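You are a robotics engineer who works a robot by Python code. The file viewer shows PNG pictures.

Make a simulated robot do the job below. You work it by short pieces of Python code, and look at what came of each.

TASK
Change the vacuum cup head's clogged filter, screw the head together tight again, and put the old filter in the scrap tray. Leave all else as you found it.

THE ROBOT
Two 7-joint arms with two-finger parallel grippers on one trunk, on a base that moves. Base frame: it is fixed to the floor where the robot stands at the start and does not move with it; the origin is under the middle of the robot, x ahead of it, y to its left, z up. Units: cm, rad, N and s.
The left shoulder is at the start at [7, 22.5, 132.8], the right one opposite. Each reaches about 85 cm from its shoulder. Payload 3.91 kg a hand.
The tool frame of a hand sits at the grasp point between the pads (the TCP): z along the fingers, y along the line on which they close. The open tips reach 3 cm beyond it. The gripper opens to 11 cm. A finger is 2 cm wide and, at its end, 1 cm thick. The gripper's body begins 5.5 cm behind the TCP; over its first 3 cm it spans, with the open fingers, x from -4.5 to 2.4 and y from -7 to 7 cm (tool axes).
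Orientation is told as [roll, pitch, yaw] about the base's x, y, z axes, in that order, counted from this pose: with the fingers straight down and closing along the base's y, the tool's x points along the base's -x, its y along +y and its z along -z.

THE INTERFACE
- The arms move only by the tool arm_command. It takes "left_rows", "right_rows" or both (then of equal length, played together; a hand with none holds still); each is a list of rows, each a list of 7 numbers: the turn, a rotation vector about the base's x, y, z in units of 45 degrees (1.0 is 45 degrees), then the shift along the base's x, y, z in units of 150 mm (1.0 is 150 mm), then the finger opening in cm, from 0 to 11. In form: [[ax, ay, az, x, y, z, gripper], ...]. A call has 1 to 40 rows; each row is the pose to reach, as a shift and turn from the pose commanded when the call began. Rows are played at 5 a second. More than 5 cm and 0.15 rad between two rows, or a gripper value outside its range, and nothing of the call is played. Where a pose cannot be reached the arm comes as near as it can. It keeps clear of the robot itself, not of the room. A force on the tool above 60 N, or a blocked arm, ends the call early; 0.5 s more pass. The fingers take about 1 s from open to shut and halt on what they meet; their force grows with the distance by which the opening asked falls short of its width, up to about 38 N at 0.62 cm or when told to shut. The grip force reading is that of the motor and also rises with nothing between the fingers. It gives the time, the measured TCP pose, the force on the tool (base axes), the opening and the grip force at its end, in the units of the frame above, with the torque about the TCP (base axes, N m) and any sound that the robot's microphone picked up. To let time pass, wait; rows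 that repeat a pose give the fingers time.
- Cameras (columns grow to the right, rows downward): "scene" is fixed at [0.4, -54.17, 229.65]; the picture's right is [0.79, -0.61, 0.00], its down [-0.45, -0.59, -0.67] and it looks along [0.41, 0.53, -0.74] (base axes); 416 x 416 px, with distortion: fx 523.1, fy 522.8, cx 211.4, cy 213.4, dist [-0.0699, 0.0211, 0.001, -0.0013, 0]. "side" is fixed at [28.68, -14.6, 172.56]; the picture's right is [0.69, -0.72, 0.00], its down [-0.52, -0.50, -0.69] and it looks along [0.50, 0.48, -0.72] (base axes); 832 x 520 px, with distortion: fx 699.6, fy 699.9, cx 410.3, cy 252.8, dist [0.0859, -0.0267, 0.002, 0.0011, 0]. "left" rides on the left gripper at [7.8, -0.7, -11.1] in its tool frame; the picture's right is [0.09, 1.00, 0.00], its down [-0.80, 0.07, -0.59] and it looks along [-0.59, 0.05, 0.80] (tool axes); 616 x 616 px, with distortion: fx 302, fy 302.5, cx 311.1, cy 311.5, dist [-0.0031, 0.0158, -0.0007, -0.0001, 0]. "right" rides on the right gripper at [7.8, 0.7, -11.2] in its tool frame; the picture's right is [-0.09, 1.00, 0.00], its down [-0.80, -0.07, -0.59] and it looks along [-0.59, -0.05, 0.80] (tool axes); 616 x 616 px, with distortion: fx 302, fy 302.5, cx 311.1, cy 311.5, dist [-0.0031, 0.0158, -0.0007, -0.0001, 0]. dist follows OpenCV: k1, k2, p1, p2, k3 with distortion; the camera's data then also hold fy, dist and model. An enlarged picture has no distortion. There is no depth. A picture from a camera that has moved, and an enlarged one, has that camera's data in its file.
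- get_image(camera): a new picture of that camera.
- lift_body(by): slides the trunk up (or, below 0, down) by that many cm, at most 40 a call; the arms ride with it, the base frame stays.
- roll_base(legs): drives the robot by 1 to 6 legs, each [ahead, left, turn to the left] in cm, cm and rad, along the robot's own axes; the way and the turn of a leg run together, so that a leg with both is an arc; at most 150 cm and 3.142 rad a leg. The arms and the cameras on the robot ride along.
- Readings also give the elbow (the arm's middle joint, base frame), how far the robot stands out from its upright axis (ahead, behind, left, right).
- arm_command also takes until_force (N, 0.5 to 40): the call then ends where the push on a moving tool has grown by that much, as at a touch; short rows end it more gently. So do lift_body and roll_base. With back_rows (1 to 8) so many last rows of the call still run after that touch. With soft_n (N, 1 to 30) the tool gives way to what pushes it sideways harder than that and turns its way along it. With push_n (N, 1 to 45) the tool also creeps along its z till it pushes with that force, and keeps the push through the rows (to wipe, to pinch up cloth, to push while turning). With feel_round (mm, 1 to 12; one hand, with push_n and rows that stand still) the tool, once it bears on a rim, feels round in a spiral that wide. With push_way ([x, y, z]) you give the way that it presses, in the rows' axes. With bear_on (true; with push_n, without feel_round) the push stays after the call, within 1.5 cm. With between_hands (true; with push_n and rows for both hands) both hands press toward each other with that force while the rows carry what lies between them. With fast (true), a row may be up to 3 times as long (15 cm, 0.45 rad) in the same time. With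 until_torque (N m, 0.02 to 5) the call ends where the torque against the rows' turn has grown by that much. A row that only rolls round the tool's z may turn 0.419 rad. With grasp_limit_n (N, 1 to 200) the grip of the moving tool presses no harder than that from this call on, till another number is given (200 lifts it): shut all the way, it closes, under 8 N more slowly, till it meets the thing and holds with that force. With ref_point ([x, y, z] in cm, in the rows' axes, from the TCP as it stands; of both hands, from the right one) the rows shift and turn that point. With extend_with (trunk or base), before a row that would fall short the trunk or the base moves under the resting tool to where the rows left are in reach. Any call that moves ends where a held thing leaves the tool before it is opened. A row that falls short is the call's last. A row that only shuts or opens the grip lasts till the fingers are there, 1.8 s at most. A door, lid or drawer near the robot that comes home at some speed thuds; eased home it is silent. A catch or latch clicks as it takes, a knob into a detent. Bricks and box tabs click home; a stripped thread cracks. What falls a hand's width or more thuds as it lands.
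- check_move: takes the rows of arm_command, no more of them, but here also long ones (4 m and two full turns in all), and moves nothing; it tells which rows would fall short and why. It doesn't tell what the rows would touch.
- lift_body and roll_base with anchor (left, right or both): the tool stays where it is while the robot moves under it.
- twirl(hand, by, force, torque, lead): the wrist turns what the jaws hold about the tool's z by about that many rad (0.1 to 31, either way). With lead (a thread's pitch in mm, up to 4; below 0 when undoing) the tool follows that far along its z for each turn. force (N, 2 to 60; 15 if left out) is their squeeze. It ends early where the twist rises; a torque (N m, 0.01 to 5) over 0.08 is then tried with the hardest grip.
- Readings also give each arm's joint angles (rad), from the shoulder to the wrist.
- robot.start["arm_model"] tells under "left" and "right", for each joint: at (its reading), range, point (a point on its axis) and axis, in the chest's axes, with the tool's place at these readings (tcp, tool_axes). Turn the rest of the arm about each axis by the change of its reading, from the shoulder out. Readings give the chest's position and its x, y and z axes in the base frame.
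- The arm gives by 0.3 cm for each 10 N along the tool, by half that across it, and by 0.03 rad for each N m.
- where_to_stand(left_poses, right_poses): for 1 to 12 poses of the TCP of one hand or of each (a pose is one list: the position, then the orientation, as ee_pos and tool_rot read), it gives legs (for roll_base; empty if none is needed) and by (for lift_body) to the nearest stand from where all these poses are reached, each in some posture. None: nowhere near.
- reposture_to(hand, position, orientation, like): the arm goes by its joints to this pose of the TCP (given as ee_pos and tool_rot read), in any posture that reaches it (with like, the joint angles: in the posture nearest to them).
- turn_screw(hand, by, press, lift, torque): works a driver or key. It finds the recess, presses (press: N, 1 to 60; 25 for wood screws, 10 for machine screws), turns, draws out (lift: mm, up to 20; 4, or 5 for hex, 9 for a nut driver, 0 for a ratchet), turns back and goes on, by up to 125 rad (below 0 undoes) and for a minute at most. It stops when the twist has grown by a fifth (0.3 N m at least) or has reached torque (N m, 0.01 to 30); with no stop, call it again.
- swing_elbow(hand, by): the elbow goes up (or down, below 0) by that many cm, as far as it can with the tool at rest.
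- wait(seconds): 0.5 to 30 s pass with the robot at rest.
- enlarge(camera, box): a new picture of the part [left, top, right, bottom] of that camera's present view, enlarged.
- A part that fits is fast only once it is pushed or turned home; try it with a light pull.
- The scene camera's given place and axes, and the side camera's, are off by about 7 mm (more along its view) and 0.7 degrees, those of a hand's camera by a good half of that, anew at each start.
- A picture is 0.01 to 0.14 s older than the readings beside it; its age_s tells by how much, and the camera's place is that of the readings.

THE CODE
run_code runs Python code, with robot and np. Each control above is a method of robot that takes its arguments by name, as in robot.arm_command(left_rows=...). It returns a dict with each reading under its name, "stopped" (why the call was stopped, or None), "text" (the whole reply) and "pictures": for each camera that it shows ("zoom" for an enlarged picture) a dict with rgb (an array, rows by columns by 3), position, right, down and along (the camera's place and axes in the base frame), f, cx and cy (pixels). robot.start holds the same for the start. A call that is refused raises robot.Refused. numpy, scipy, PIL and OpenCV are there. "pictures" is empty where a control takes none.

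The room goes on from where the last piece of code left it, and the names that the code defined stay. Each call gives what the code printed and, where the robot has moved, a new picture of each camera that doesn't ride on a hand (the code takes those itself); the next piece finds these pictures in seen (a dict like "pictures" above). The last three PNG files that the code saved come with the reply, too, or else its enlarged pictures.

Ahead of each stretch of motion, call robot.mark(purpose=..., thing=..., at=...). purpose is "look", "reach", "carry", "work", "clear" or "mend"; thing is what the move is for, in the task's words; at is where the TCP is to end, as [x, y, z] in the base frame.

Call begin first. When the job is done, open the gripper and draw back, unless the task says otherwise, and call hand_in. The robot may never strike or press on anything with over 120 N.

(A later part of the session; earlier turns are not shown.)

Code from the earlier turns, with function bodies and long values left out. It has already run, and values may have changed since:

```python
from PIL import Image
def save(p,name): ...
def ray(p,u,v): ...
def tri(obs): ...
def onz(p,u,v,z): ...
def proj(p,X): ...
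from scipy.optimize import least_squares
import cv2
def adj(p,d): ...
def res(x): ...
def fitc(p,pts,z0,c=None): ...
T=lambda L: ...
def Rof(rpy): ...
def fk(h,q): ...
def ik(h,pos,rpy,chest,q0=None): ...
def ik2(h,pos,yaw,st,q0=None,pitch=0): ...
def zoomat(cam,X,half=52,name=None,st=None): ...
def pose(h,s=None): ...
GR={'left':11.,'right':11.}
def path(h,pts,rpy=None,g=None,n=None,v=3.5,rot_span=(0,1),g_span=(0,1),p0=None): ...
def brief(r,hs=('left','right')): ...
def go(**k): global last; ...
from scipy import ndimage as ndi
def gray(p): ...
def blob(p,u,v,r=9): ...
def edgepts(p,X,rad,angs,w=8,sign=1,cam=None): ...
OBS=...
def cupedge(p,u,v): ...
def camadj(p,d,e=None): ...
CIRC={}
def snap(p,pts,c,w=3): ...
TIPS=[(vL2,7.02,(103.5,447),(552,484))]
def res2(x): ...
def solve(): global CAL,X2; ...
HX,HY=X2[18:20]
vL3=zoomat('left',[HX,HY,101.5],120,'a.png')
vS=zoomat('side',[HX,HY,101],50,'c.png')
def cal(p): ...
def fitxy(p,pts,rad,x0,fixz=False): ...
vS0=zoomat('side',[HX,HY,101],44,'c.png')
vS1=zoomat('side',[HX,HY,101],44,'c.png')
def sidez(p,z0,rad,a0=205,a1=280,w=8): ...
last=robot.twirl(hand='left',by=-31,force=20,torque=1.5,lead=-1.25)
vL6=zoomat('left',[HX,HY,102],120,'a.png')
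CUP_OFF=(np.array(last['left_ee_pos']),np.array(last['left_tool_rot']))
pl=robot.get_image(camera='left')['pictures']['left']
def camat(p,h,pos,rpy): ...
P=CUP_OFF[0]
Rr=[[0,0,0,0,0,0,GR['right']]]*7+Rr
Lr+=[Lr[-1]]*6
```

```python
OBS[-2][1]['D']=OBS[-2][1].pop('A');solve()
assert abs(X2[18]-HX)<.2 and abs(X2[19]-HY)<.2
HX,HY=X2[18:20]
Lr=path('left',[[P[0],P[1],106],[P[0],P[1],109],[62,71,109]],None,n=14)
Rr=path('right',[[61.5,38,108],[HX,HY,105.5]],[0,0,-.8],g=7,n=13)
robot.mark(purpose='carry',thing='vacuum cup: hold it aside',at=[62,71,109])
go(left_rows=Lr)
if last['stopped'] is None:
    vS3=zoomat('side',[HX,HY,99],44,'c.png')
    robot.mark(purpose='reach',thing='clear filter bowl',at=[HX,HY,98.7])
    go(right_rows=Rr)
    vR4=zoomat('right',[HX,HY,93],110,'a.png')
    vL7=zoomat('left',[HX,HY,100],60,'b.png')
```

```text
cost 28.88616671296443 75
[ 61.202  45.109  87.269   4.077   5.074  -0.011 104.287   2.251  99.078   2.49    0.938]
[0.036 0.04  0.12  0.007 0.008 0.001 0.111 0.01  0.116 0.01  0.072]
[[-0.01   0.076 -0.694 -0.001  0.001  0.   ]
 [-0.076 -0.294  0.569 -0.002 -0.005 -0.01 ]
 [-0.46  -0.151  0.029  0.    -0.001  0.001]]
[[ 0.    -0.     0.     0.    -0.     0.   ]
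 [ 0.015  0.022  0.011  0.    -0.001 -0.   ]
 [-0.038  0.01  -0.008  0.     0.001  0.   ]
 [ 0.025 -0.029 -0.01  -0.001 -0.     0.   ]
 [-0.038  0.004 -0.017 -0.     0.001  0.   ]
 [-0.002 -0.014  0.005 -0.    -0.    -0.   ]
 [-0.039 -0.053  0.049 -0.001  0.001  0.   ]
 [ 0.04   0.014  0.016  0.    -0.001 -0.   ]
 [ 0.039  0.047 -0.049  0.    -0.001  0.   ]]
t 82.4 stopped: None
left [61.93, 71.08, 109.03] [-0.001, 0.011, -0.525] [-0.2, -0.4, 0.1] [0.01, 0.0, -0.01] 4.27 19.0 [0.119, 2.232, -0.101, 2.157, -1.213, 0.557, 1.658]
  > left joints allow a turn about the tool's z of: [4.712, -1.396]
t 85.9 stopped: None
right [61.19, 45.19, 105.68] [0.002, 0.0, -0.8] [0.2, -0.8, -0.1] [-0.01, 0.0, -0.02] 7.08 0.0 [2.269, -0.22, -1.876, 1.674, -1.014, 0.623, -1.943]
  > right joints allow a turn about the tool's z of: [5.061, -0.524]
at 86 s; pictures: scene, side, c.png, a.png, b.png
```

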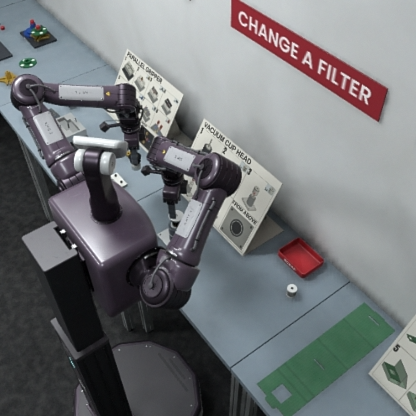

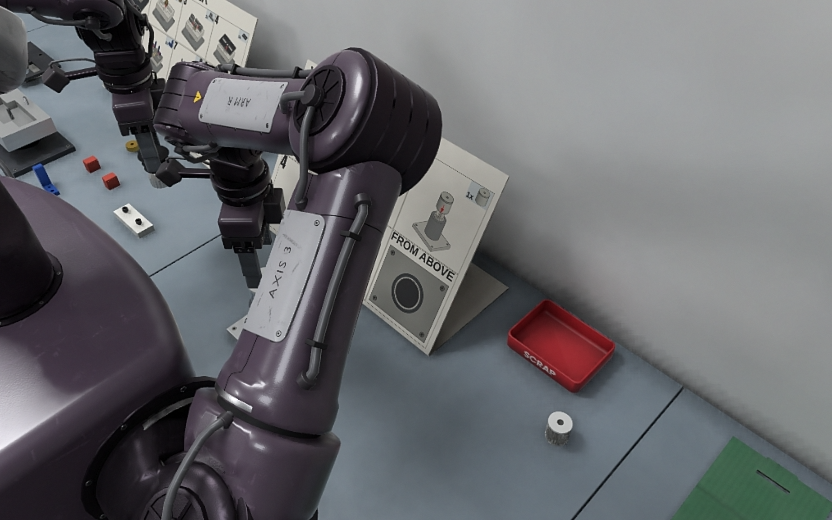

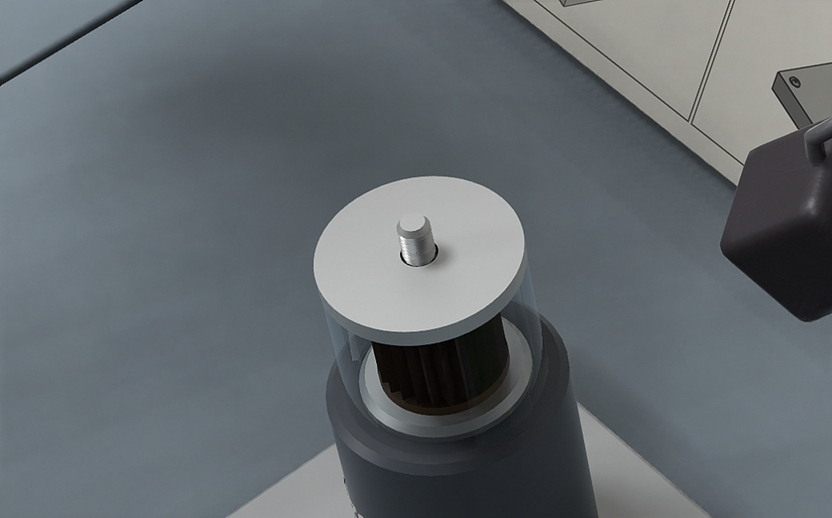

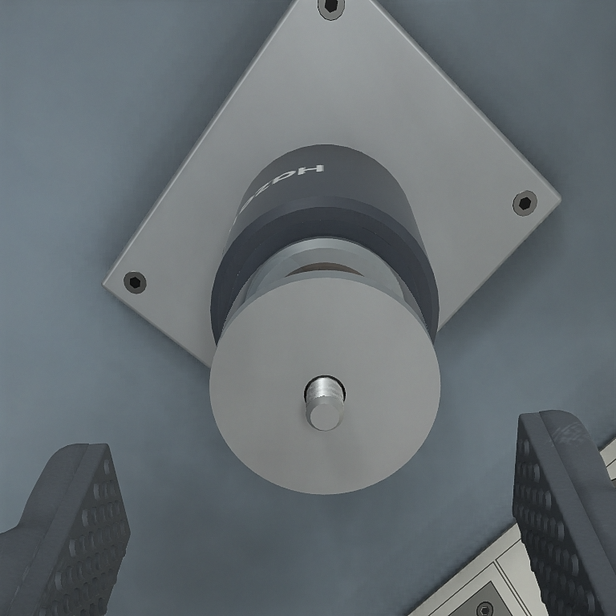

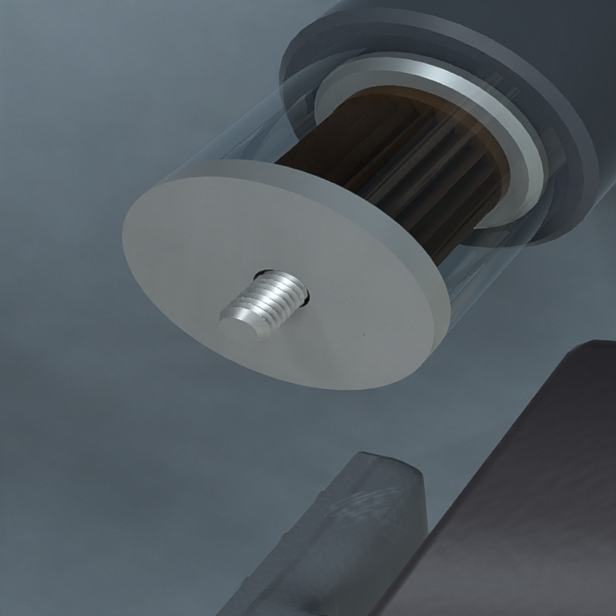

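```python
OBS.append((vR4,{'A':(331,5),'B':blob(vR4,135,283),'D':blob(vR4,525,203)}))
CIRC[id(vR4)]=[('lid',snap(vR4,[(209.5,385),(440.5,385),(325,494.5),(243,462),(407,462),(243,310),(407,310)],(325,386)))]
TIPS.append((vR4,7.05,(108,443.5),(520,414)))
solve();HX,HY=X2[18:20]
print('stud top',tri([(cal(vS3),413,222.5),(cal(vR4),325,416),(cal(vL7),239,329)]))
for p in (vR4,vL7,vS3):
    e=edgepts(p,[HX,HY,X2[26]],2.49,np.radians(np.arange(0,360,6)),w=6,sign=0,cam=cal(p));print(fitxy(p,e,2.49,[HX,HY,X2[26]]),fitxy(p,e,2.49,[HX,HY,X2[26]],True))
```

```text
cost 45.48467556562568 92
[ 61.265  45.171  87.08    4.08    5.078  -0.009 104.121   2.251  98.911   2.493   1.053]
[0.031 0.031 0.098 0.006 0.007 0.001 0.092 0.01  0.094 0.008 0.059]
[[ 0.072  0.076 -0.595 -0.001  0.    -0.001]
 [-0.053 -0.283  0.804 -0.002 -0.004 -0.012]
 [-0.423 -0.269  0.142  0.     0.    -0.001]]
[[-0.    -0.     0.    -0.    -0.     0.   ]
 [ 0.017  0.016  0.015  0.001 -0.001 -0.   ]
 [-0.016 -0.008 -0.005 -0.     0.001 -0.   ]
 [-0.017  0.005  0.    -0.001  0.     0.   ]
 [-0.076  0.028 -0.012  0.001  0.002  0.001]
 [ 0.003  0.001 -0.     0.    -0.    -0.   ]
 [-0.025 -0.029  0.045 -0.     0.001  0.   ]
 [ 0.081  0.023  0.022  0.    -0.001 -0.   ]
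 [ 0.054  0.072 -0.056  0.001 -0.001  0.   ]
 [-0.02  -0.106 -0.011 -0.002  0.    -0.001]]
stud top (array([61.32, 45.21, 99.98]), [0.05, 0.08, 0.08])
(array([61.261, 45.314, 98.99 ]), 0.02, 52) (array([61.283, 45.282, 98.911]), 0.02, 52)
(array([61.333, 45.216, 99.008]), 0.006, 37) (array([61.364, 45.078, 98.911]), 0.008, 37)
(array([61.333, 45.254, 98.799]), 0.005, 60) (array([61.283, 45.163, 98.911]), 0.005, 60)
at 86 s; pictures: none, as the robot has not moved
```

```python
LID=98.95;STUD=100.0;TAB=86.1
def inhand(p,X): return Rof(p['rot']).T@(np.array(X)-p['ee'])
def lidfit(p,X0,rad=2.49,fixz=False,angs=np.arange(0,360,5)):
    X=np.array(X0,float)
    for w in (12,5):
        e=edgepts(p,X,rad,np.radians(angs),w=w,sign=0,cam=cal(p));o=fitxy(p,e,rad,X,fixz);X=o[0]
    return o
P,_=pose('right')
go(right_rows=path('right',[[P[0]+.08,P[1]+.08,103],[P[0]+.08,P[1]+.08,98.6]],[0,0,-.8],g=6.2,n=6))
vR5=zoomat('right',[HX,HY,LID],100,'a.png')
o=lidfit(vR5,[HX,HY,LID]);print(o,inhand(vR5,o[0]),o[0]-vR5['ee'])
```

```text
t 87.3 stopped: None
right [61.29, 45.17, 98.53] [0.001, 0.001, -0.799] [-0.3, -0.1, 0.8] [0.03, 0.0, -0.02] 6.2 0.0 [2.136, -0.279, -1.981, 1.669, -0.939, 0.48, -1.922]
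  > right joints allow a turn about the tool's z of: [5.061, -0.175]
(array([61.099, 45.341, 99.076]), 0.027, 32) [ 0.257 -0.017 -0.545] [-0.191  0.171  0.546]
at 87 s; pictures: scene, side, a.png
```

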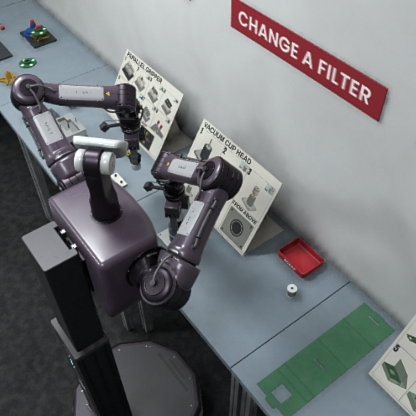

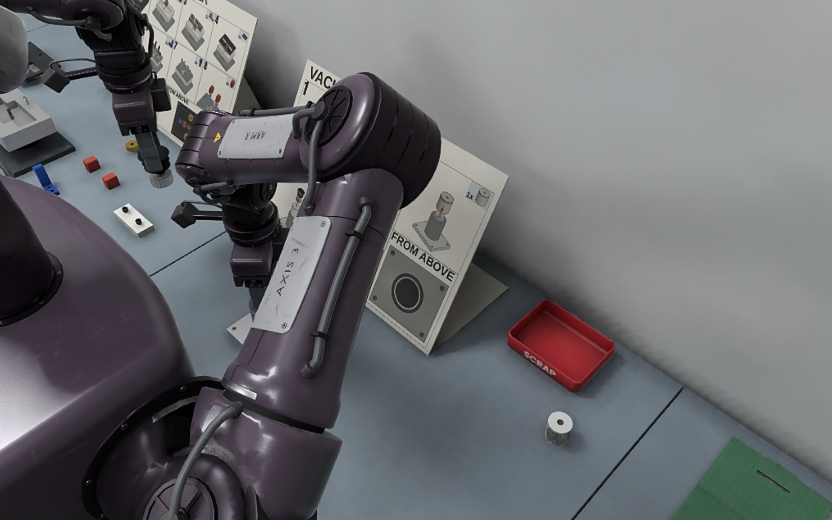

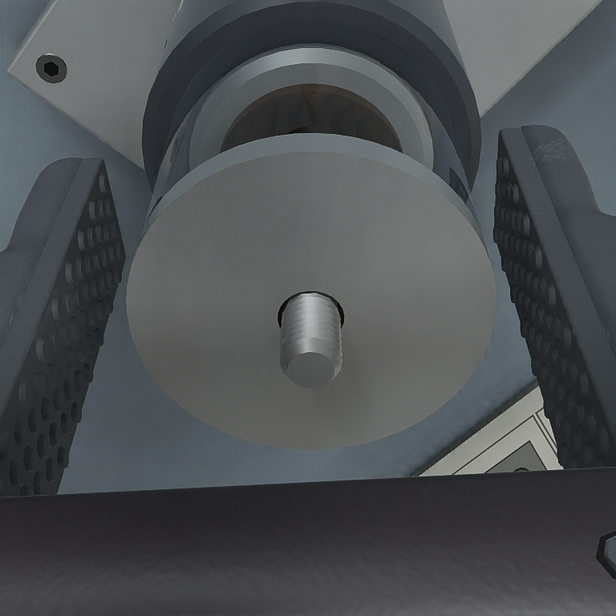

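```python
def edgepts(p,X,rad,angs,w=8,sign=0,cam=None,th=1.5):
    I=[ndi.gaussian_filter(p['rgb'][...,c].astype(float),1.0) for c in range(3)];cam=cam or p;out=[];H,W=I[0].shape
    for a in angs:
        e=np.array([np.cos(a),np.sin(a),0]);q=proj(cam,np.array(X)+rad*e);n=proj(cam,np.array(X)+(rad+.05)*e)-q;n/=np.linalg.norm(n)
        s=np.arange(-w,w+.01,.25);pp=q+s[:,None]*n
        if pp.min()<1 or pp[:,0].max()>W-2 or pp[:,1].max()>H-2:continue
        d=np.sqrt(np.mean([np.gradient(ndi.map_coordinates(g,[pp[:,1],pp[:,0]],order=3,prefilter=False),.25)**2 for g in I],0));i=d.argmax()
        if d[i]>th and 0<i<len(s)-1: out.append(pp[i])
    return np.array(out)
def circ(p,pts,rad,X0,name=None,fixz=False,angs=np.arange(0,360,4)):
    X=fitxy(p,pts,rad,X0,fixz)[0] if pts is not None else np.array(X0,float)
    for w in (5,3):
        e=edgepts(p,X,rad,np.radians(angs),w=w,cam=cal(p));o=fitxy(p,e,rad,X,fixz);X=o[0]
    if name:
        im=p['rgb'].copy()
        for a in np.radians(np.arange(0,360,4)):
            u,v=proj(cal(p),X+rad*np.array([np.cos(a),np.sin(a),0]));cv2.circle(im,(int(round(u)),int(round(v))),1,(255,0,0),-1)
        Image.fromarray(im).save(name)
    print(o,'in hand',inhand(p,X) if 'ee' in p else '');return X
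X=circ(vR5,[(127,295),(496,295),(311,449),(311,152),(180,401),(442,401)],2.49,[HX,HY,LID],'a.png')
X=circ(vR4,[(209.5,385),(440.5,385),(325,494.5),(243,462),(407,462),(325,279)],2.49,[HX,HY,LID],'b.png')
print(onz(cal(vR5),51.5,68.5,X2[20]),onz(cal(vR4),135,283,X2[20]))
```

```text
(array([61.15, 45.17, 98.78]), 0.003, 87) in hand [ 0.098 -0.1   -0.25 ]
(array([61.265, 45.311, 98.984]), 0.007, 87) in hand [0.034 0.125 6.697]
[57.033 40.224 87.08 ] [57.186 40.24  87.08 ]
at 87 s; pictures: a.png, b.png
```

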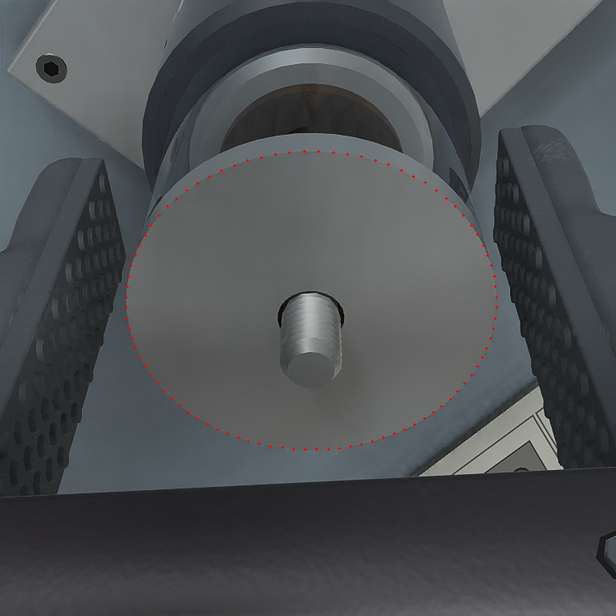

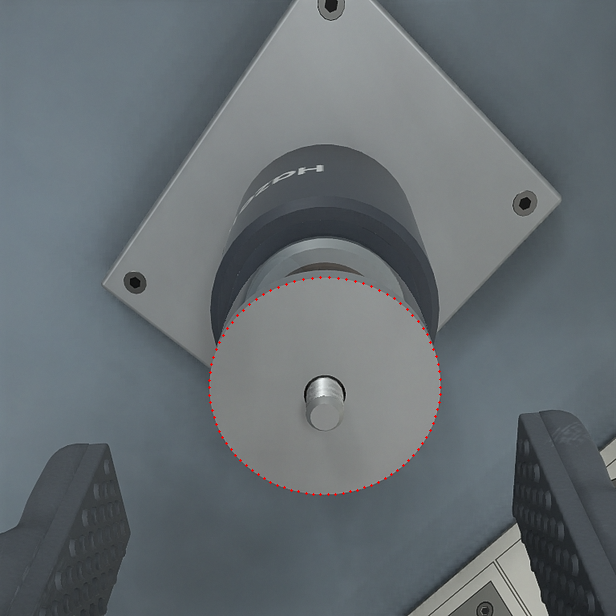

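```python
go(right_rows=[[0,0,0,-.1/15,0,0,0]]*3,grasp_limit_n=14)
vR6=zoomat('right',[HX,HY,LID],100)
X=circ(vR6,None,2.49,vR6['ee']+Rof(vR6['rot'])@[.03,-.03,-.25],'a.png')
BOWL_ON=(np.array(last['right_ee_pos']),np.array(last['right_tool_rot']))
vL8=zoomat('left',[HX,HY,100],60,'b.png')
```

```text
t 89.3 stopped: None
right [61.08, 45.2, 98.67] [0.004, 0.0, -0.801] [3.0, 2.2, 1.6] [-0.01, 0.02, 0.04] 4.81 10.9 [2.136, -0.279, -1.977, 1.67, -0.941, 0.478, -1.916]
  > right joints allow a turn about the tool's z of: [5.061, -0.175]
(array([61.086, 45.206, 98.919]), 0.023, 41) in hand [ 0.     0.01  -0.249]
at 89 s; pictures: scene, side, a.png, b.png
```

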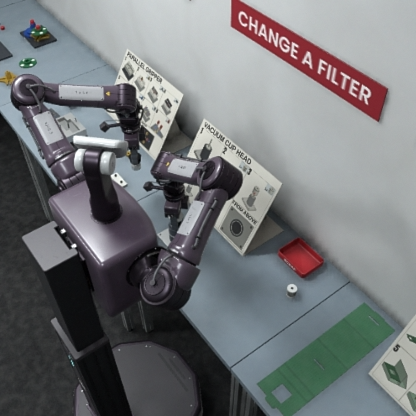

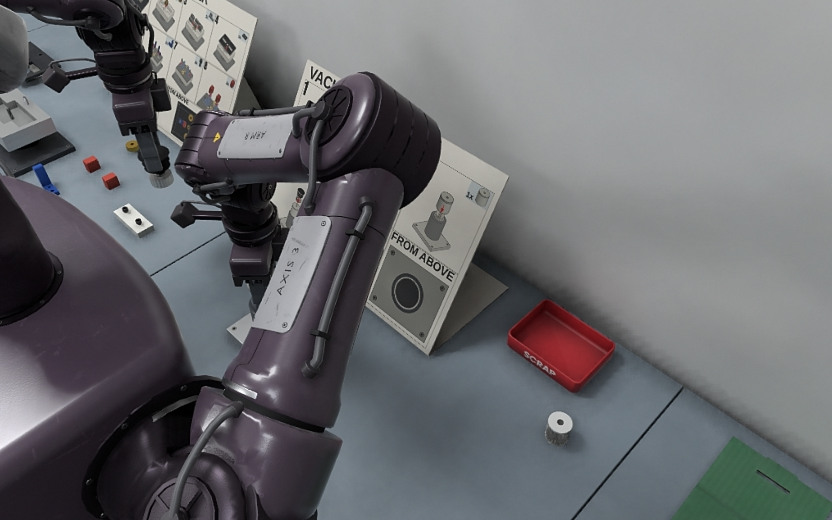

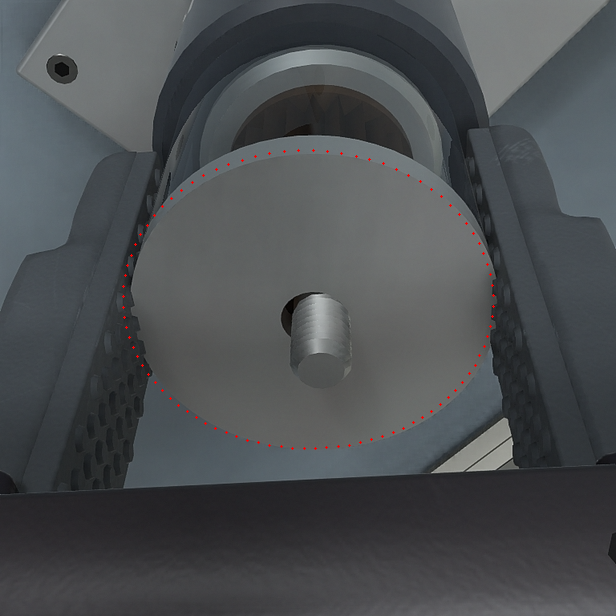

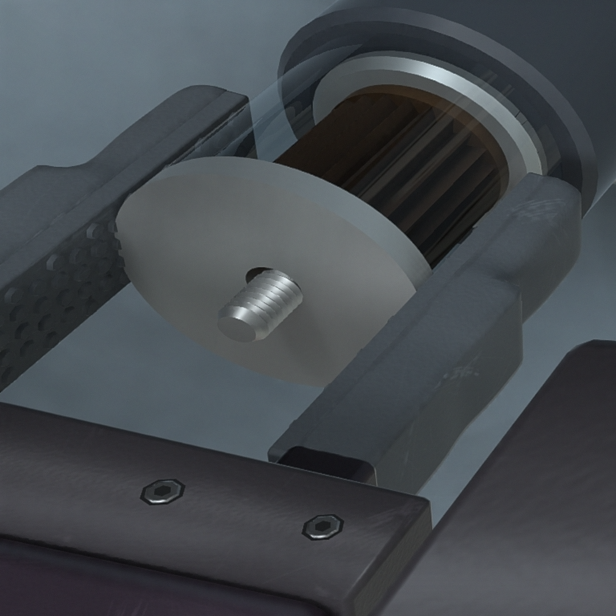

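```python
robot.mark(purpose='carry',thing='clear filter bowl: set it on the table',at=[62,29,90.4])
P,_=pose('right');x,y=P[0]+.11,P[1]+.10
rows=path('right',[[x,y,P[2]+.1],[x,y,P[2]+1],[x,y,103],[x,y,108],[62,29,107],[62,29,98],[62,29,91.3]],[0,0,-.8],n=24)
print((np.array(rows)[:12,3:6]*15+P).round(2))
go(right_rows=rows)
if last['stopped'] is None:
    go(right_rows=[[0,0,0,0,0,-.2*i/15,0] for i in range(1,9)],until_force=3)
vR7=zoomat('right',last['right_ee_pos'],110,'a.png')
vL9=zoomat('left',[HX,HY,99],60,'b.png')
```

```text
[[ 61.16  45.27  98.83]
 [ 61.19  45.3   99.37]
 [ 61.19  45.3  100.25]
 [ 61.19  45.3  101.43]
 [ 61.19  45.3  102.86]
 [ 61.19  45.3  104.53]
 [ 61.2   45.02 106.33]
 [ 61.29  43.26 107.25]
 [ 61.4   41.13 107.54]
 [ 61.51  38.88 107.57]
 [ 61.62  36.56 107.46]
 [ 61.74  34.23 107.14]]
t 94.5 stopped: None
right [61.91, 28.99, 91.33] [-0.004, -0.001, -0.8] [0.6, 0.5, -0.6] [0.01, -0.01, 0.01] 4.81 10.9 [2.023, 0.119, -2.218, 2.046, -0.862, 0.161, -2.079]
  > right joints allow a turn about the tool's z of: [5.236, -1.047]
t 96.6 stopped: stopped in row 8 (right hand): the force on the tool changed by as much as was asked; the commanded pose now lies on the row's line, as far along as the tool got
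right [61.91, 28.96, 90.12] [-0.008, 0.002, -0.799] [-0.3, -0.2, -0.6] [0.01, -0.03, 0.03] 4.81 11.5 [1.997, 0.108, -2.234, 2.03, -0.852, 0.138, -2.086]
  > right joints allow a turn about the tool's z of: [5.236, -1.047]
  > stopped in row 8 (right hand): the force on the tool changed by as much as was asked; the commanded pose now lies on the row's line, as far along as the tool got
at 97 s; pictures: scene, side, a.png, b.png
```

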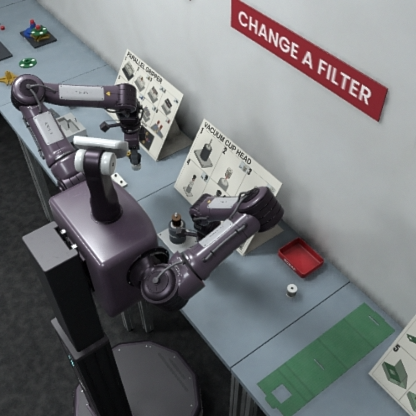

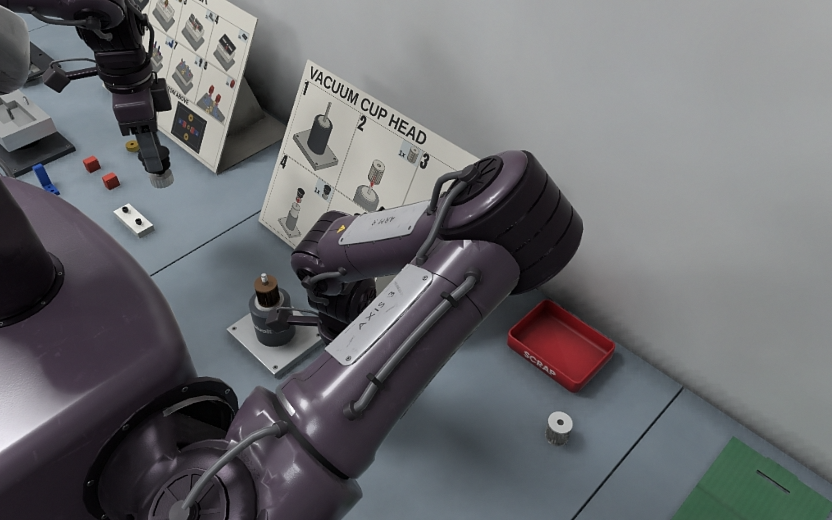

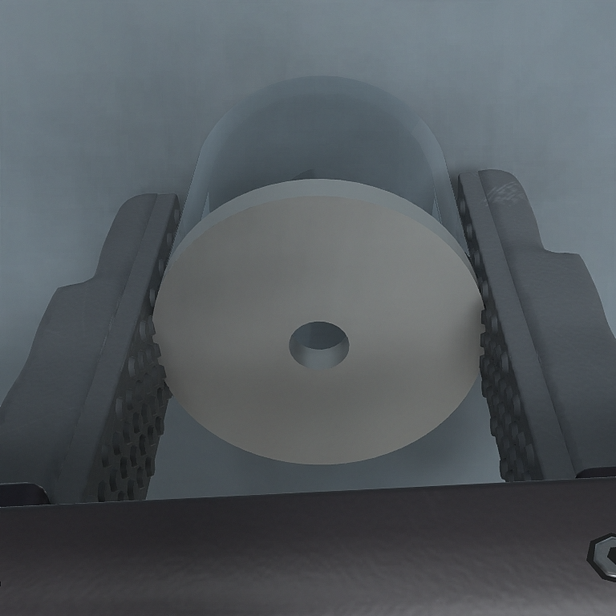

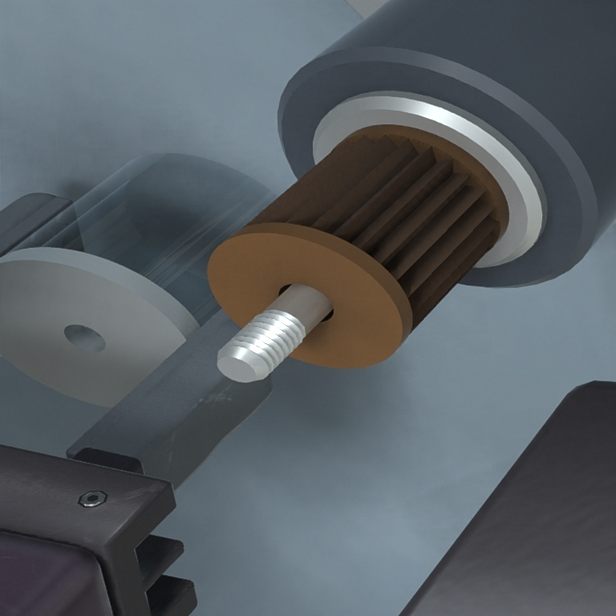

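```python
BOWL_TAB=(np.array(last['right_ee_pos']),np.array(last['right_tool_rot']))
angs_nf=np.r_[np.arange(70,200,3),np.arange(250,380,3)]
Xb=circ(vR7,[(319,196),(322,464),(200,420),(440,420),(200,240),(435,235)],2.49,vR7['ee']+[0,0,.25],angs=angs_nf)
print('filter top',fitc(cal(vL9),[(207.5,270),(265,232),(350,262),(403,332),(350,368),(240,323)],98.3,(61.33,45.2)))
print('filter bot',fitc(cal(vL9),[(400,126),(450,141),(490,172),(509,210)],95,(61.33,45.2)))
robot.mark(purpose='clear',thing='clear filter bowl',at=[62,29,96])
go(right_rows=[[0,0,0,0,0,0,6.4]])
robot.mark(purpose='reach',thing='old filter',at=[61.2,45.25,98.5])
P,_=pose('right')
rows=path('right',[[P[0],P[1],95],[P[0],P[1],105.5],[61.2,45.25,106],[61.2,45.25,102.5],[61.2,45.25,98.5]],[0,0,-.8],g=4.8,g_span=(.4,.8),n=18)
print((np.array(rows)[:,3:6]*15+P).round(1))
go(right_rows=rows)
vR8=zoomat('right',last['right_ee_pos'],100,'a.png')
vL10=zoomat('left',[HX,HY,99],60,'b.png')
```

```text
(array([62.094, 28.809, 90.367]), 0.007, 81) in hand [-0.237  0.024 -0.248]
filter top (array([98.29,  1.58]), np.float64(0.04))
filter bot (array([94.81,  1.58]), np.float64(0.03))
t 97.3 stopped: None
right [61.87, 28.91, 90.18] [-0.008, 0.002, -0.799] [-0.5, -0.4, 0.2] [0.01, -0.01, 0.02] 6.42 0.0 [1.997, 0.106, -2.234, 2.03, -0.853, 0.14, -2.086]
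  > right joints allow a turn about the tool's z of: [5.236, -1.047]
[[ 61.9  28.9  90.5]
 [ 61.9  28.9  91.4]
 [ 61.9  28.9  92.8]
 [ 61.9  28.9  94.7]
 [ 61.9  28.9  96.9]
 [ 61.9  28.9  99.4]
 [ 61.9  29.2 102.1]
 [ 61.8  31.  104.3]
 [ 61.7  33.8 105.4]
 [ 61.6  36.7 105.7]
 [ 61.4  39.6 105.8]
 [ 61.3  42.3 105.6]
 [ 61.2  44.7 105. ]
 [ 61.2  45.2 103. ]
 [ 61.2  45.2 101.1]
 [ 61.2  45.2  99.7]
 [ 61.2  45.2  98.8]
 [ 61.2  45.2  98.5]]
t 101.2 stopped: None
right [61.27, 45.24, 98.51] [0.007, 0.0, -0.802] [-0.3, 0.8, 0.9] [0.02, 0.04, 0.02] 4.81 0.0 [2.126, -0.279, -1.977, 1.663, -0.948, 0.469, -1.923]
  > right joints allow a turn about the tool's z of: [5.061, -0.175]
at 101 s; pictures: scene, side, a.png, b.png
```

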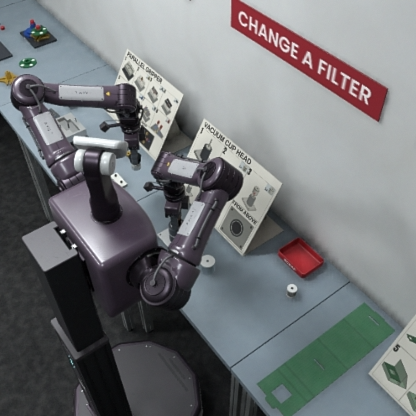

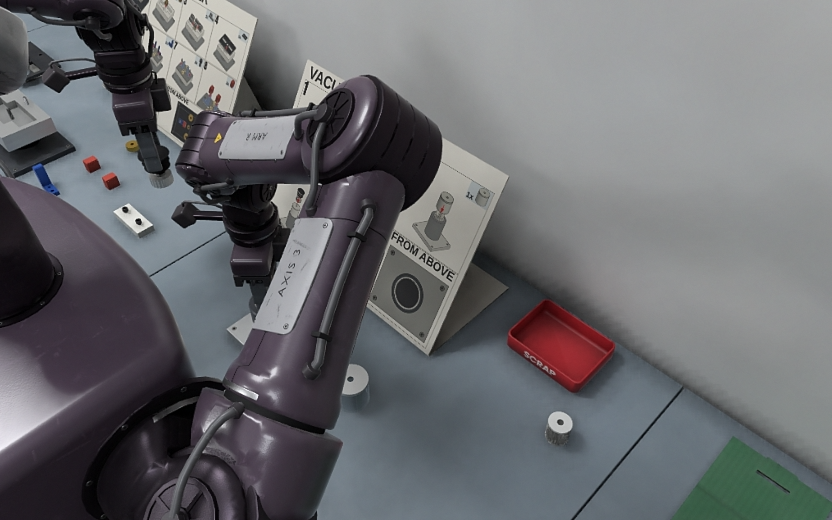

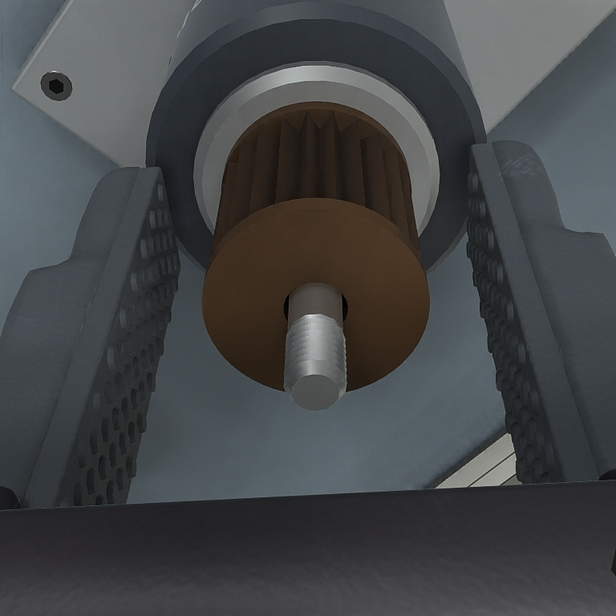

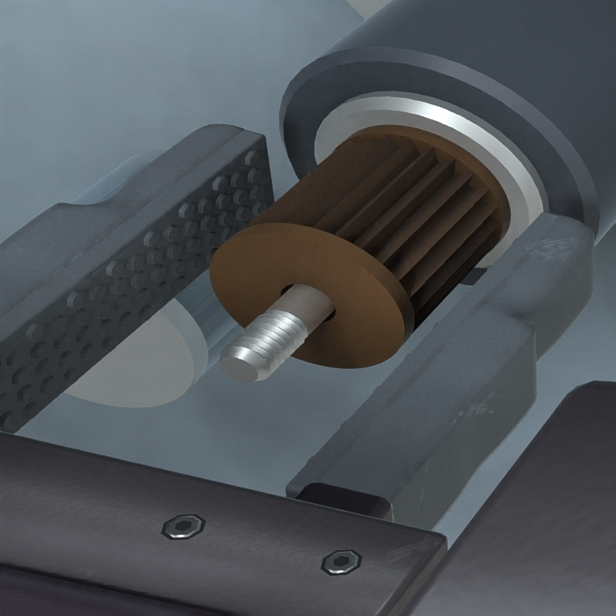

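```python
FR=1.6
Xf=circ(vR8,[(202,300),(430,300),(316,210),(240,368),(392,368),(235,237)],FR,[HX,HY,98.3],angs=np.arange(-25,295,3))
ih=inhand(vR8,Xf);R=Rof(vR8['rot'])
st=onz(cal(vR8),315.5,392,Xf[2]+1.68);print('stud',st,inhand(vR8,st))
d=R@[ih[0],ih[1]-.04,0];print(d)
assert np.linalg.norm(d)<.3
go(right_rows=[[0,0,0,d[0]/15,d[1]/15,0,0]]*3,grasp_limit_n=14)
vR9=zoomat('right',last['right_ee_pos'],100,'a.png')
FIL_ON=(np.array(last['right_ee_pos']),np.array(last['right_tool_rot']))
vT=zoomat('side',[86,11,88],80,'b.png')
```

```text
(array([61.252, 45.226, 98.041]), 0.005, 85) in hand [ 0.002 -0.026  0.469]
stud [61.323 45.154 99.721] [-0.099 -0.013 -1.211]
[-0.049 -0.044 -0.   ]
t 103.6 stopped: None
right [61.24, 45.25, 98.61] [0.001, 0.001, -0.803] [-0.8, -0.1, -0.2] [0.01, 0.02, 0.01] 3.05 11.3 [2.128, -0.279, -1.976, 1.663, -0.949, 0.475, -1.923]
  > right joints allow a turn about the tool's z of: [5.061, -0.175]
at 104 s; pictures: scene, side, a.png, b.png
```

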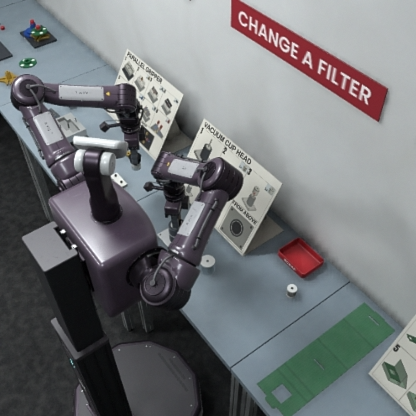

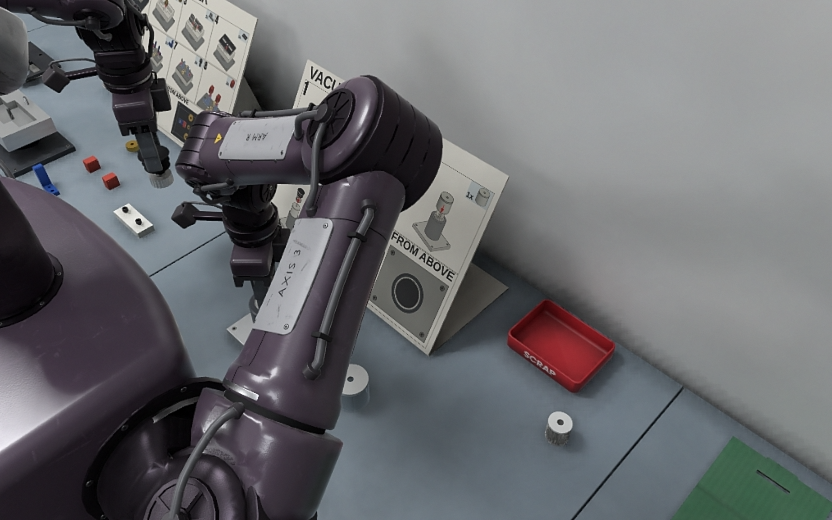

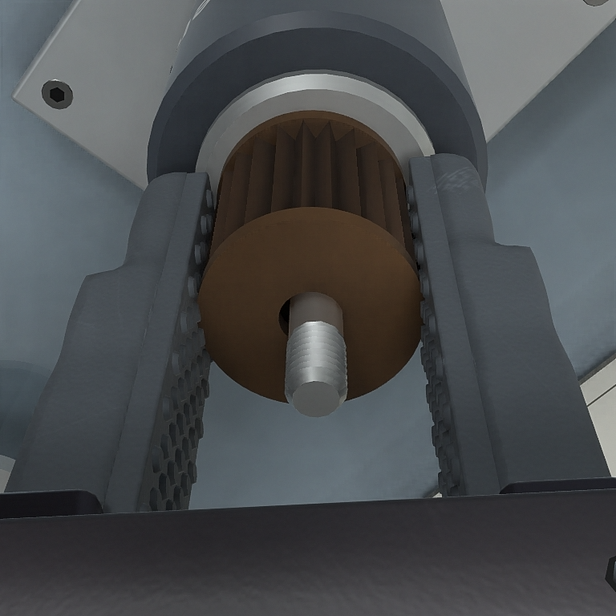

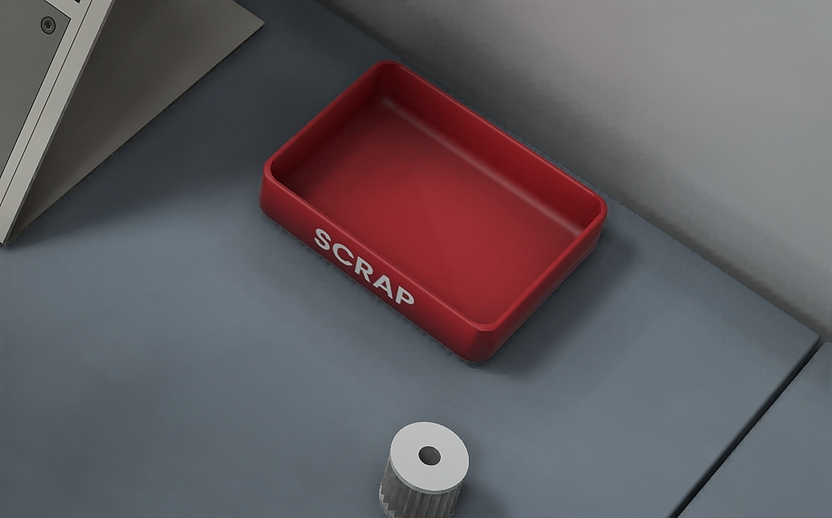

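```python
Xf=circ(vR9,[(311,219),(235,245),(388,245),(225,365),(395,365),(270,397)],FR,[HX,HY,98.3],angs=np.r_[np.arange(70,200,3),np.arange(250,295,3),np.arange(340,380,3)])
q=cal(vT)
for z in (88.6,):
    print([onz(q,u,v,z).round(1) for u,v in [(385,61),(266,168),(486,330),(606,207)]])
print('tray foot',onz(q,480,362,86.0),'wall',onz(q,822,338,86),onz(q,640,218,86),onz(q,330,12,86),'card',onz(q,6,246,86),onz(q,265,22,86))
NF=onz(q,429.5,455.5,89.5);print('new',NF)
P,_=pose('right');x,y=P[0]+.03,P[1]+.03
for yaw in(-.8,-1.0,-1.2):
    rows=path('right',[[x,y,102],[x,y,108],[70,25,106],[83,11.5,102],[88.3,11.5,98],[88.3,11.5,94],[88.3,11.5,91.3]],[0,0,yaw],n=28)
    print(yaw,robot.check_move(right_rows=rows)['text'],ik2('right',[88.3,11.5,90.5],yaw,[27.2,31,0,123.7]))
print((np.array(rows)[:,3:6]*15+P).round(1))
```

```text
(array([61.268, 45.097, 98.239]), 0.005, 41) in hand [-0.13  -0.086  0.37 ]
[array([93.8, 18.7, 88.6]), array([84.8, 18.8, 88.6]), array([84.6,  6.5, 88.6]), array([93.8,  6.4, 88.6])]
tray foot [84.726  6.373 86.   ] wall [96.378 -3.881 86.   ] [96.405  5.525 86.   ] [96.543 23.69  86.   ] card [74.698 25.688 86.   ] [93.738 25.631 86.   ]
new [77.296  4.421 89.5  ]
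-0.8 every row is in reach (array([ 1.824,  0.237, -2.462,  1.097, -0.896,  0.575, -2.962]), np.float64(0.0461030709026017), array([ 62.742,   2.396, 129.621]), np.float64(0.03969340504422547))
-1.0 every row is in reach (array([ 1.776,  0.268, -2.349,  1.059, -1.006,  0.511, -2.851]), np.float64(0.033759534565977814), array([ 62.81 ,   1.635, 128.355]), np.float64(0.151213791114595))
-1.2 every row is in reach (array([ 1.736,  0.29 , -2.257,  1.029, -1.084,  0.455, -2.716]), np.float64(0.017433547906343133), array([ 62.841,   1.136, 127.317]), np.float64(0.28646297360069184))
[[ 61.2  45.3  98.8]
 [ 61.2  45.3  99.5]
 [ 61.3  45.3 100.6]
 [ 61.3  45.3 102. ]
 [ 61.3  45.3 103.7]
 [ 61.4  45.1 105.7]
 [ 62.1  43.3 106.9]
 [ 63.1  41.  107.2]
 [ 64.2  38.4 107.2]
 [ 65.4  35.8 107.1]
 [ 66.6  33.  106.8]
 [ 68.   30.2 106.4]
 [ 69.6  27.4 106. ]
 [ 71.3  24.7 105.5]
 [ 73.2  22.1 105. ]
 [ 75.2  19.7 104.4]
 [ 77.3  17.4 103.7]
 [ 79.5  15.4 103. ]
 [ 81.6  13.5 102.2]
 [ 83.7  12.1 101.2]
 [ 85.8  11.5  99.9]
 [ 87.4  11.5  98.3]
 [ 88.3  11.5  96.4]
 [ 88.3  11.5  94.7]
 [ 88.3  11.5  93.2]
 [ 88.3  11.5  92.2]
 [ 88.3  11.5  91.5]
 [ 88.3  11.5  91.3]]
at 104 s; pictures: scene, side
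```

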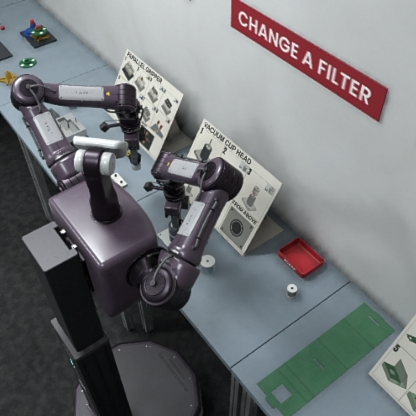

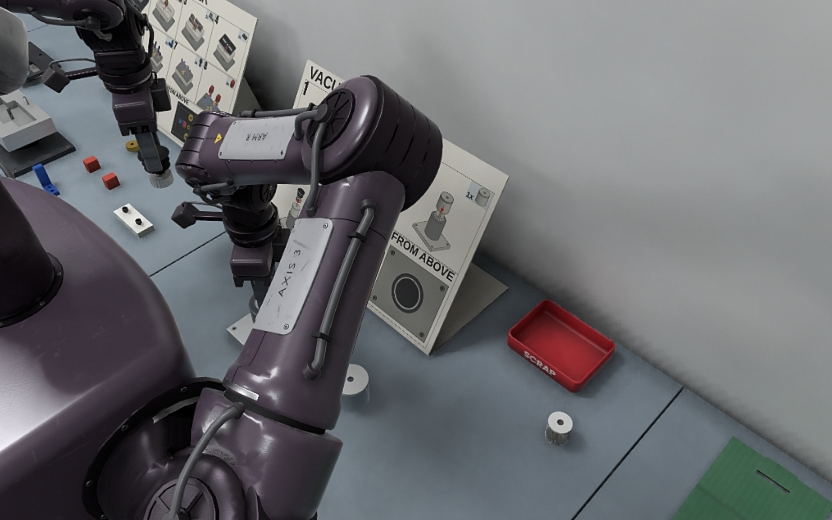

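```python
robot.mark(purpose='carry',thing='old filter into the scrap tray',at=[89,12,90.2])
x,y=P[0]+.04,P[1]+.04
rows=path('right',[[x,y,102],[x,y,108.5],[70,25,106],[83,12,102],[89,12,98],[89,12,94],[89,12,91.1]],[0,0,-.9],n=28)
go(right_rows=rows)
if last['stopped'] is None:
    go(right_rows=[[0,0,0,0,0,-.2*i/15,0] for i in range(1,10)],until_force=3)
vR10=zoomat('right',last['right_ee_pos'],200,'a.png')
vL11=zoomat('left',[HX,HY,99],60,'b.png')
vS4=zoomat('side',[HX,HY,97],44,'c.png')
```

```text
t 109.7 stopped: None
right [88.96, 12.11, 90.99] [0.001, 0.0, -0.897] [-0.5, 0.6, -0.5] [0.03, -0.03, 0.0] 3.05 11.5 [1.854, 0.22, -2.501, 1.108, -0.855, 0.604, -2.829]
  > right joints allow a turn about the tool's z of: [6.283, -0.175]
t 111.6 stopped: stopped in row 7 (right hand): the force on the tool changed by as much as was asked; the commanded pose now lies on the row's line, as far along as the tool got
right [89.1, 11.97, 89.89] [0.002, 0.0, -0.897] [0.7, 1.0, 0.0] [0.03, -0.01, 0.0] 3.05 12.0 [1.827, 0.213, -2.506, 1.089, -0.841, 0.599, -2.827]
  > right joints allow a turn about the tool's z of: [6.283, -0.175]
  > stopped in row 7 (right hand): the force on the tool changed by as much as was asked; the commanded pose now lies on the row's line, as far along as the tool got
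at 112 s; pictures: scene, side, a.png, b.png, c.png
```

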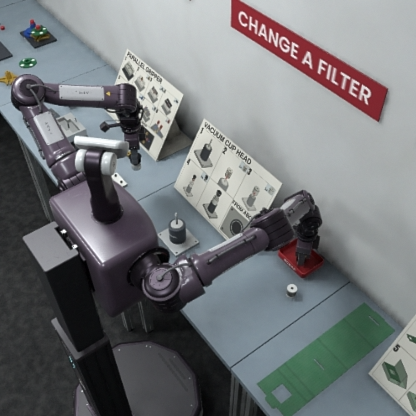

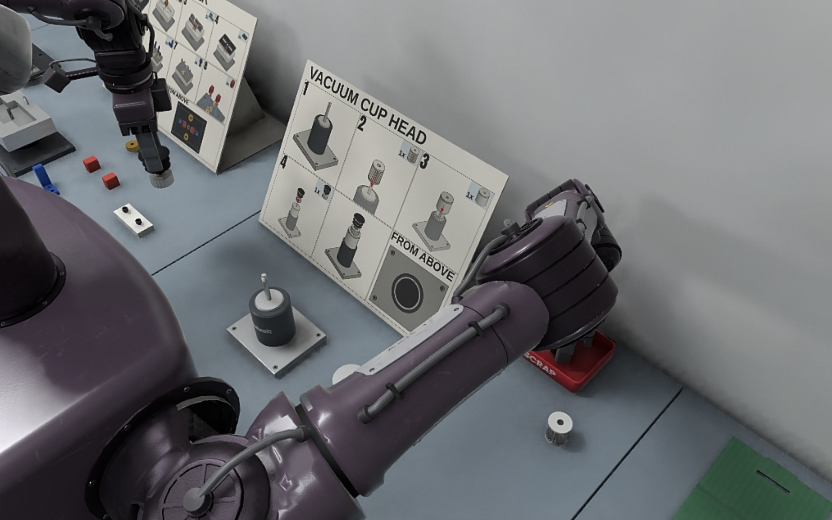

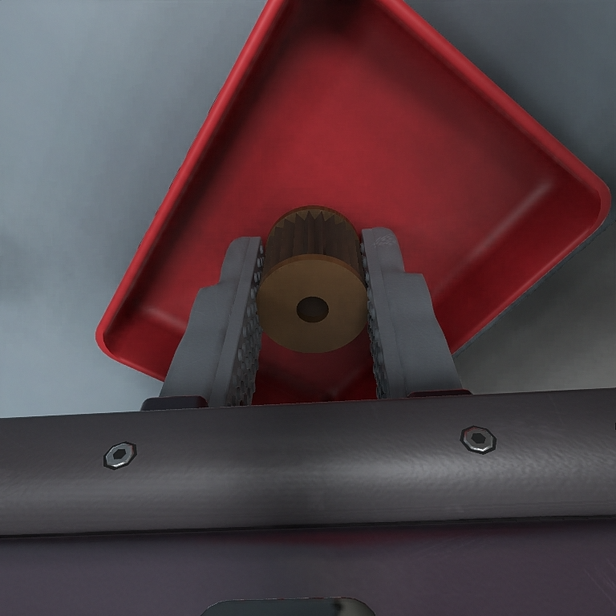

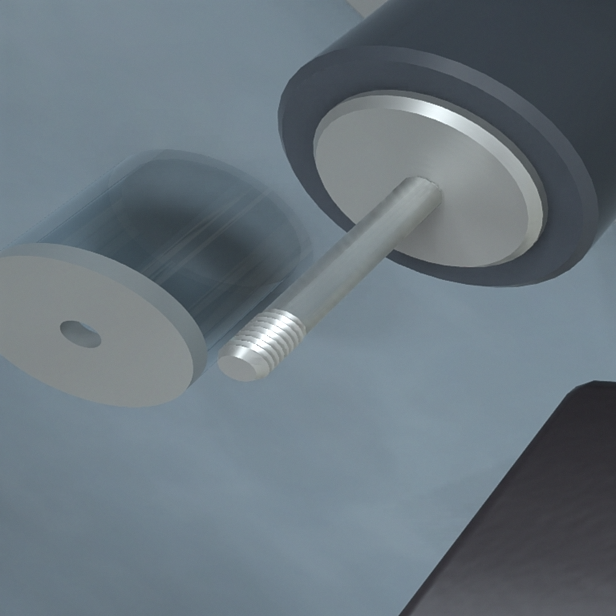

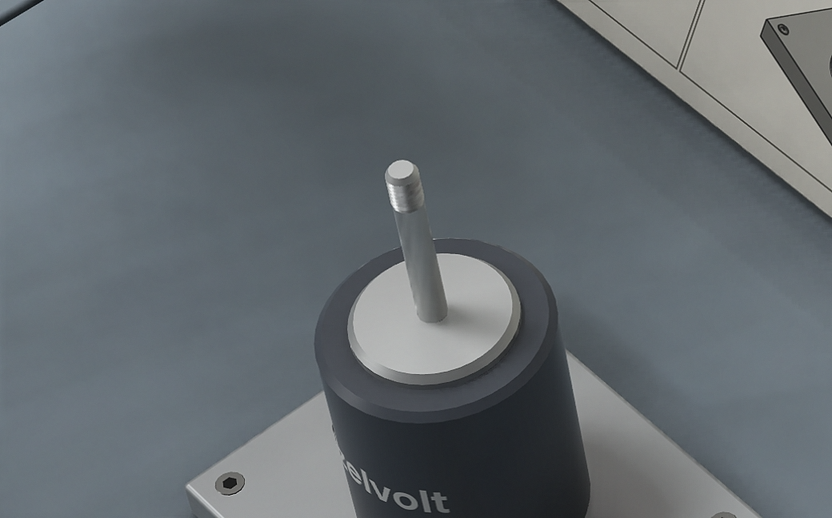

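```python
angs_f=np.r_[np.arange(70,200,3),np.arange(250,380,3)]
Xo=circ(vR10,[(312,262),(313,353),(275,278),(350,278),(272,337),(354,337)],FR,vR10['ee']-[0,0,.4],angs=angs_f)
robot.mark(purpose='clear',thing='old filter',at=[89,12,95])
go(right_rows=[[0,0,0,0,0,0,4.2]])
NF=onz(cal(vT),429.5,455.5,89.3)
robot.mark(purpose='reach',thing='new filter',at=[NF[0],NF[1],89.7])
P,_=pose('right')
rows=path('right',[[P[0],P[1],93],[P[0],P[1],96.5],[NF[0],NF[1],97],[NF[0],NF[1],94]],[0,0,-1.0],g=5.2,g_span=(.4,.8),n=11)
go(right_rows=rows)
vR11=zoomat('right',NF,80,'a.png')
print(proj(cal(vR11),NF))
```

```text
(array([89.077, 11.994, 89.606]), 0.011, 84) in hand [ 0.033 -0.003  0.284]
t 112.4 stopped: None
right [88.98, 12.03, 89.99] [0.001, 0.0, -0.897] [0.1, 0.0, 0.2] [-0.01, -0.01, 0.01] 4.16 0.1 [1.829, 0.213, -2.506, 1.093, -0.843, 0.599, -2.827]
  > right joints allow a turn about the tool's z of: [6.283, -0.175]
t 115.9 stopped: None
right [77.45, 4.59, 93.85] [0.001, 0.004, -1.0] [0.6, -0.5, -0.1] [-0.03, -0.01, -0.03] 5.31 0.1 [2.004, 0.744, -2.314, 1.689, -1.093, 0.262, -2.822]
  > right joints allow a turn about the tool's z of: [5.934, -0.175]
[321.484 316.963]
at 116 s; pictures: scene, side, a.png
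```

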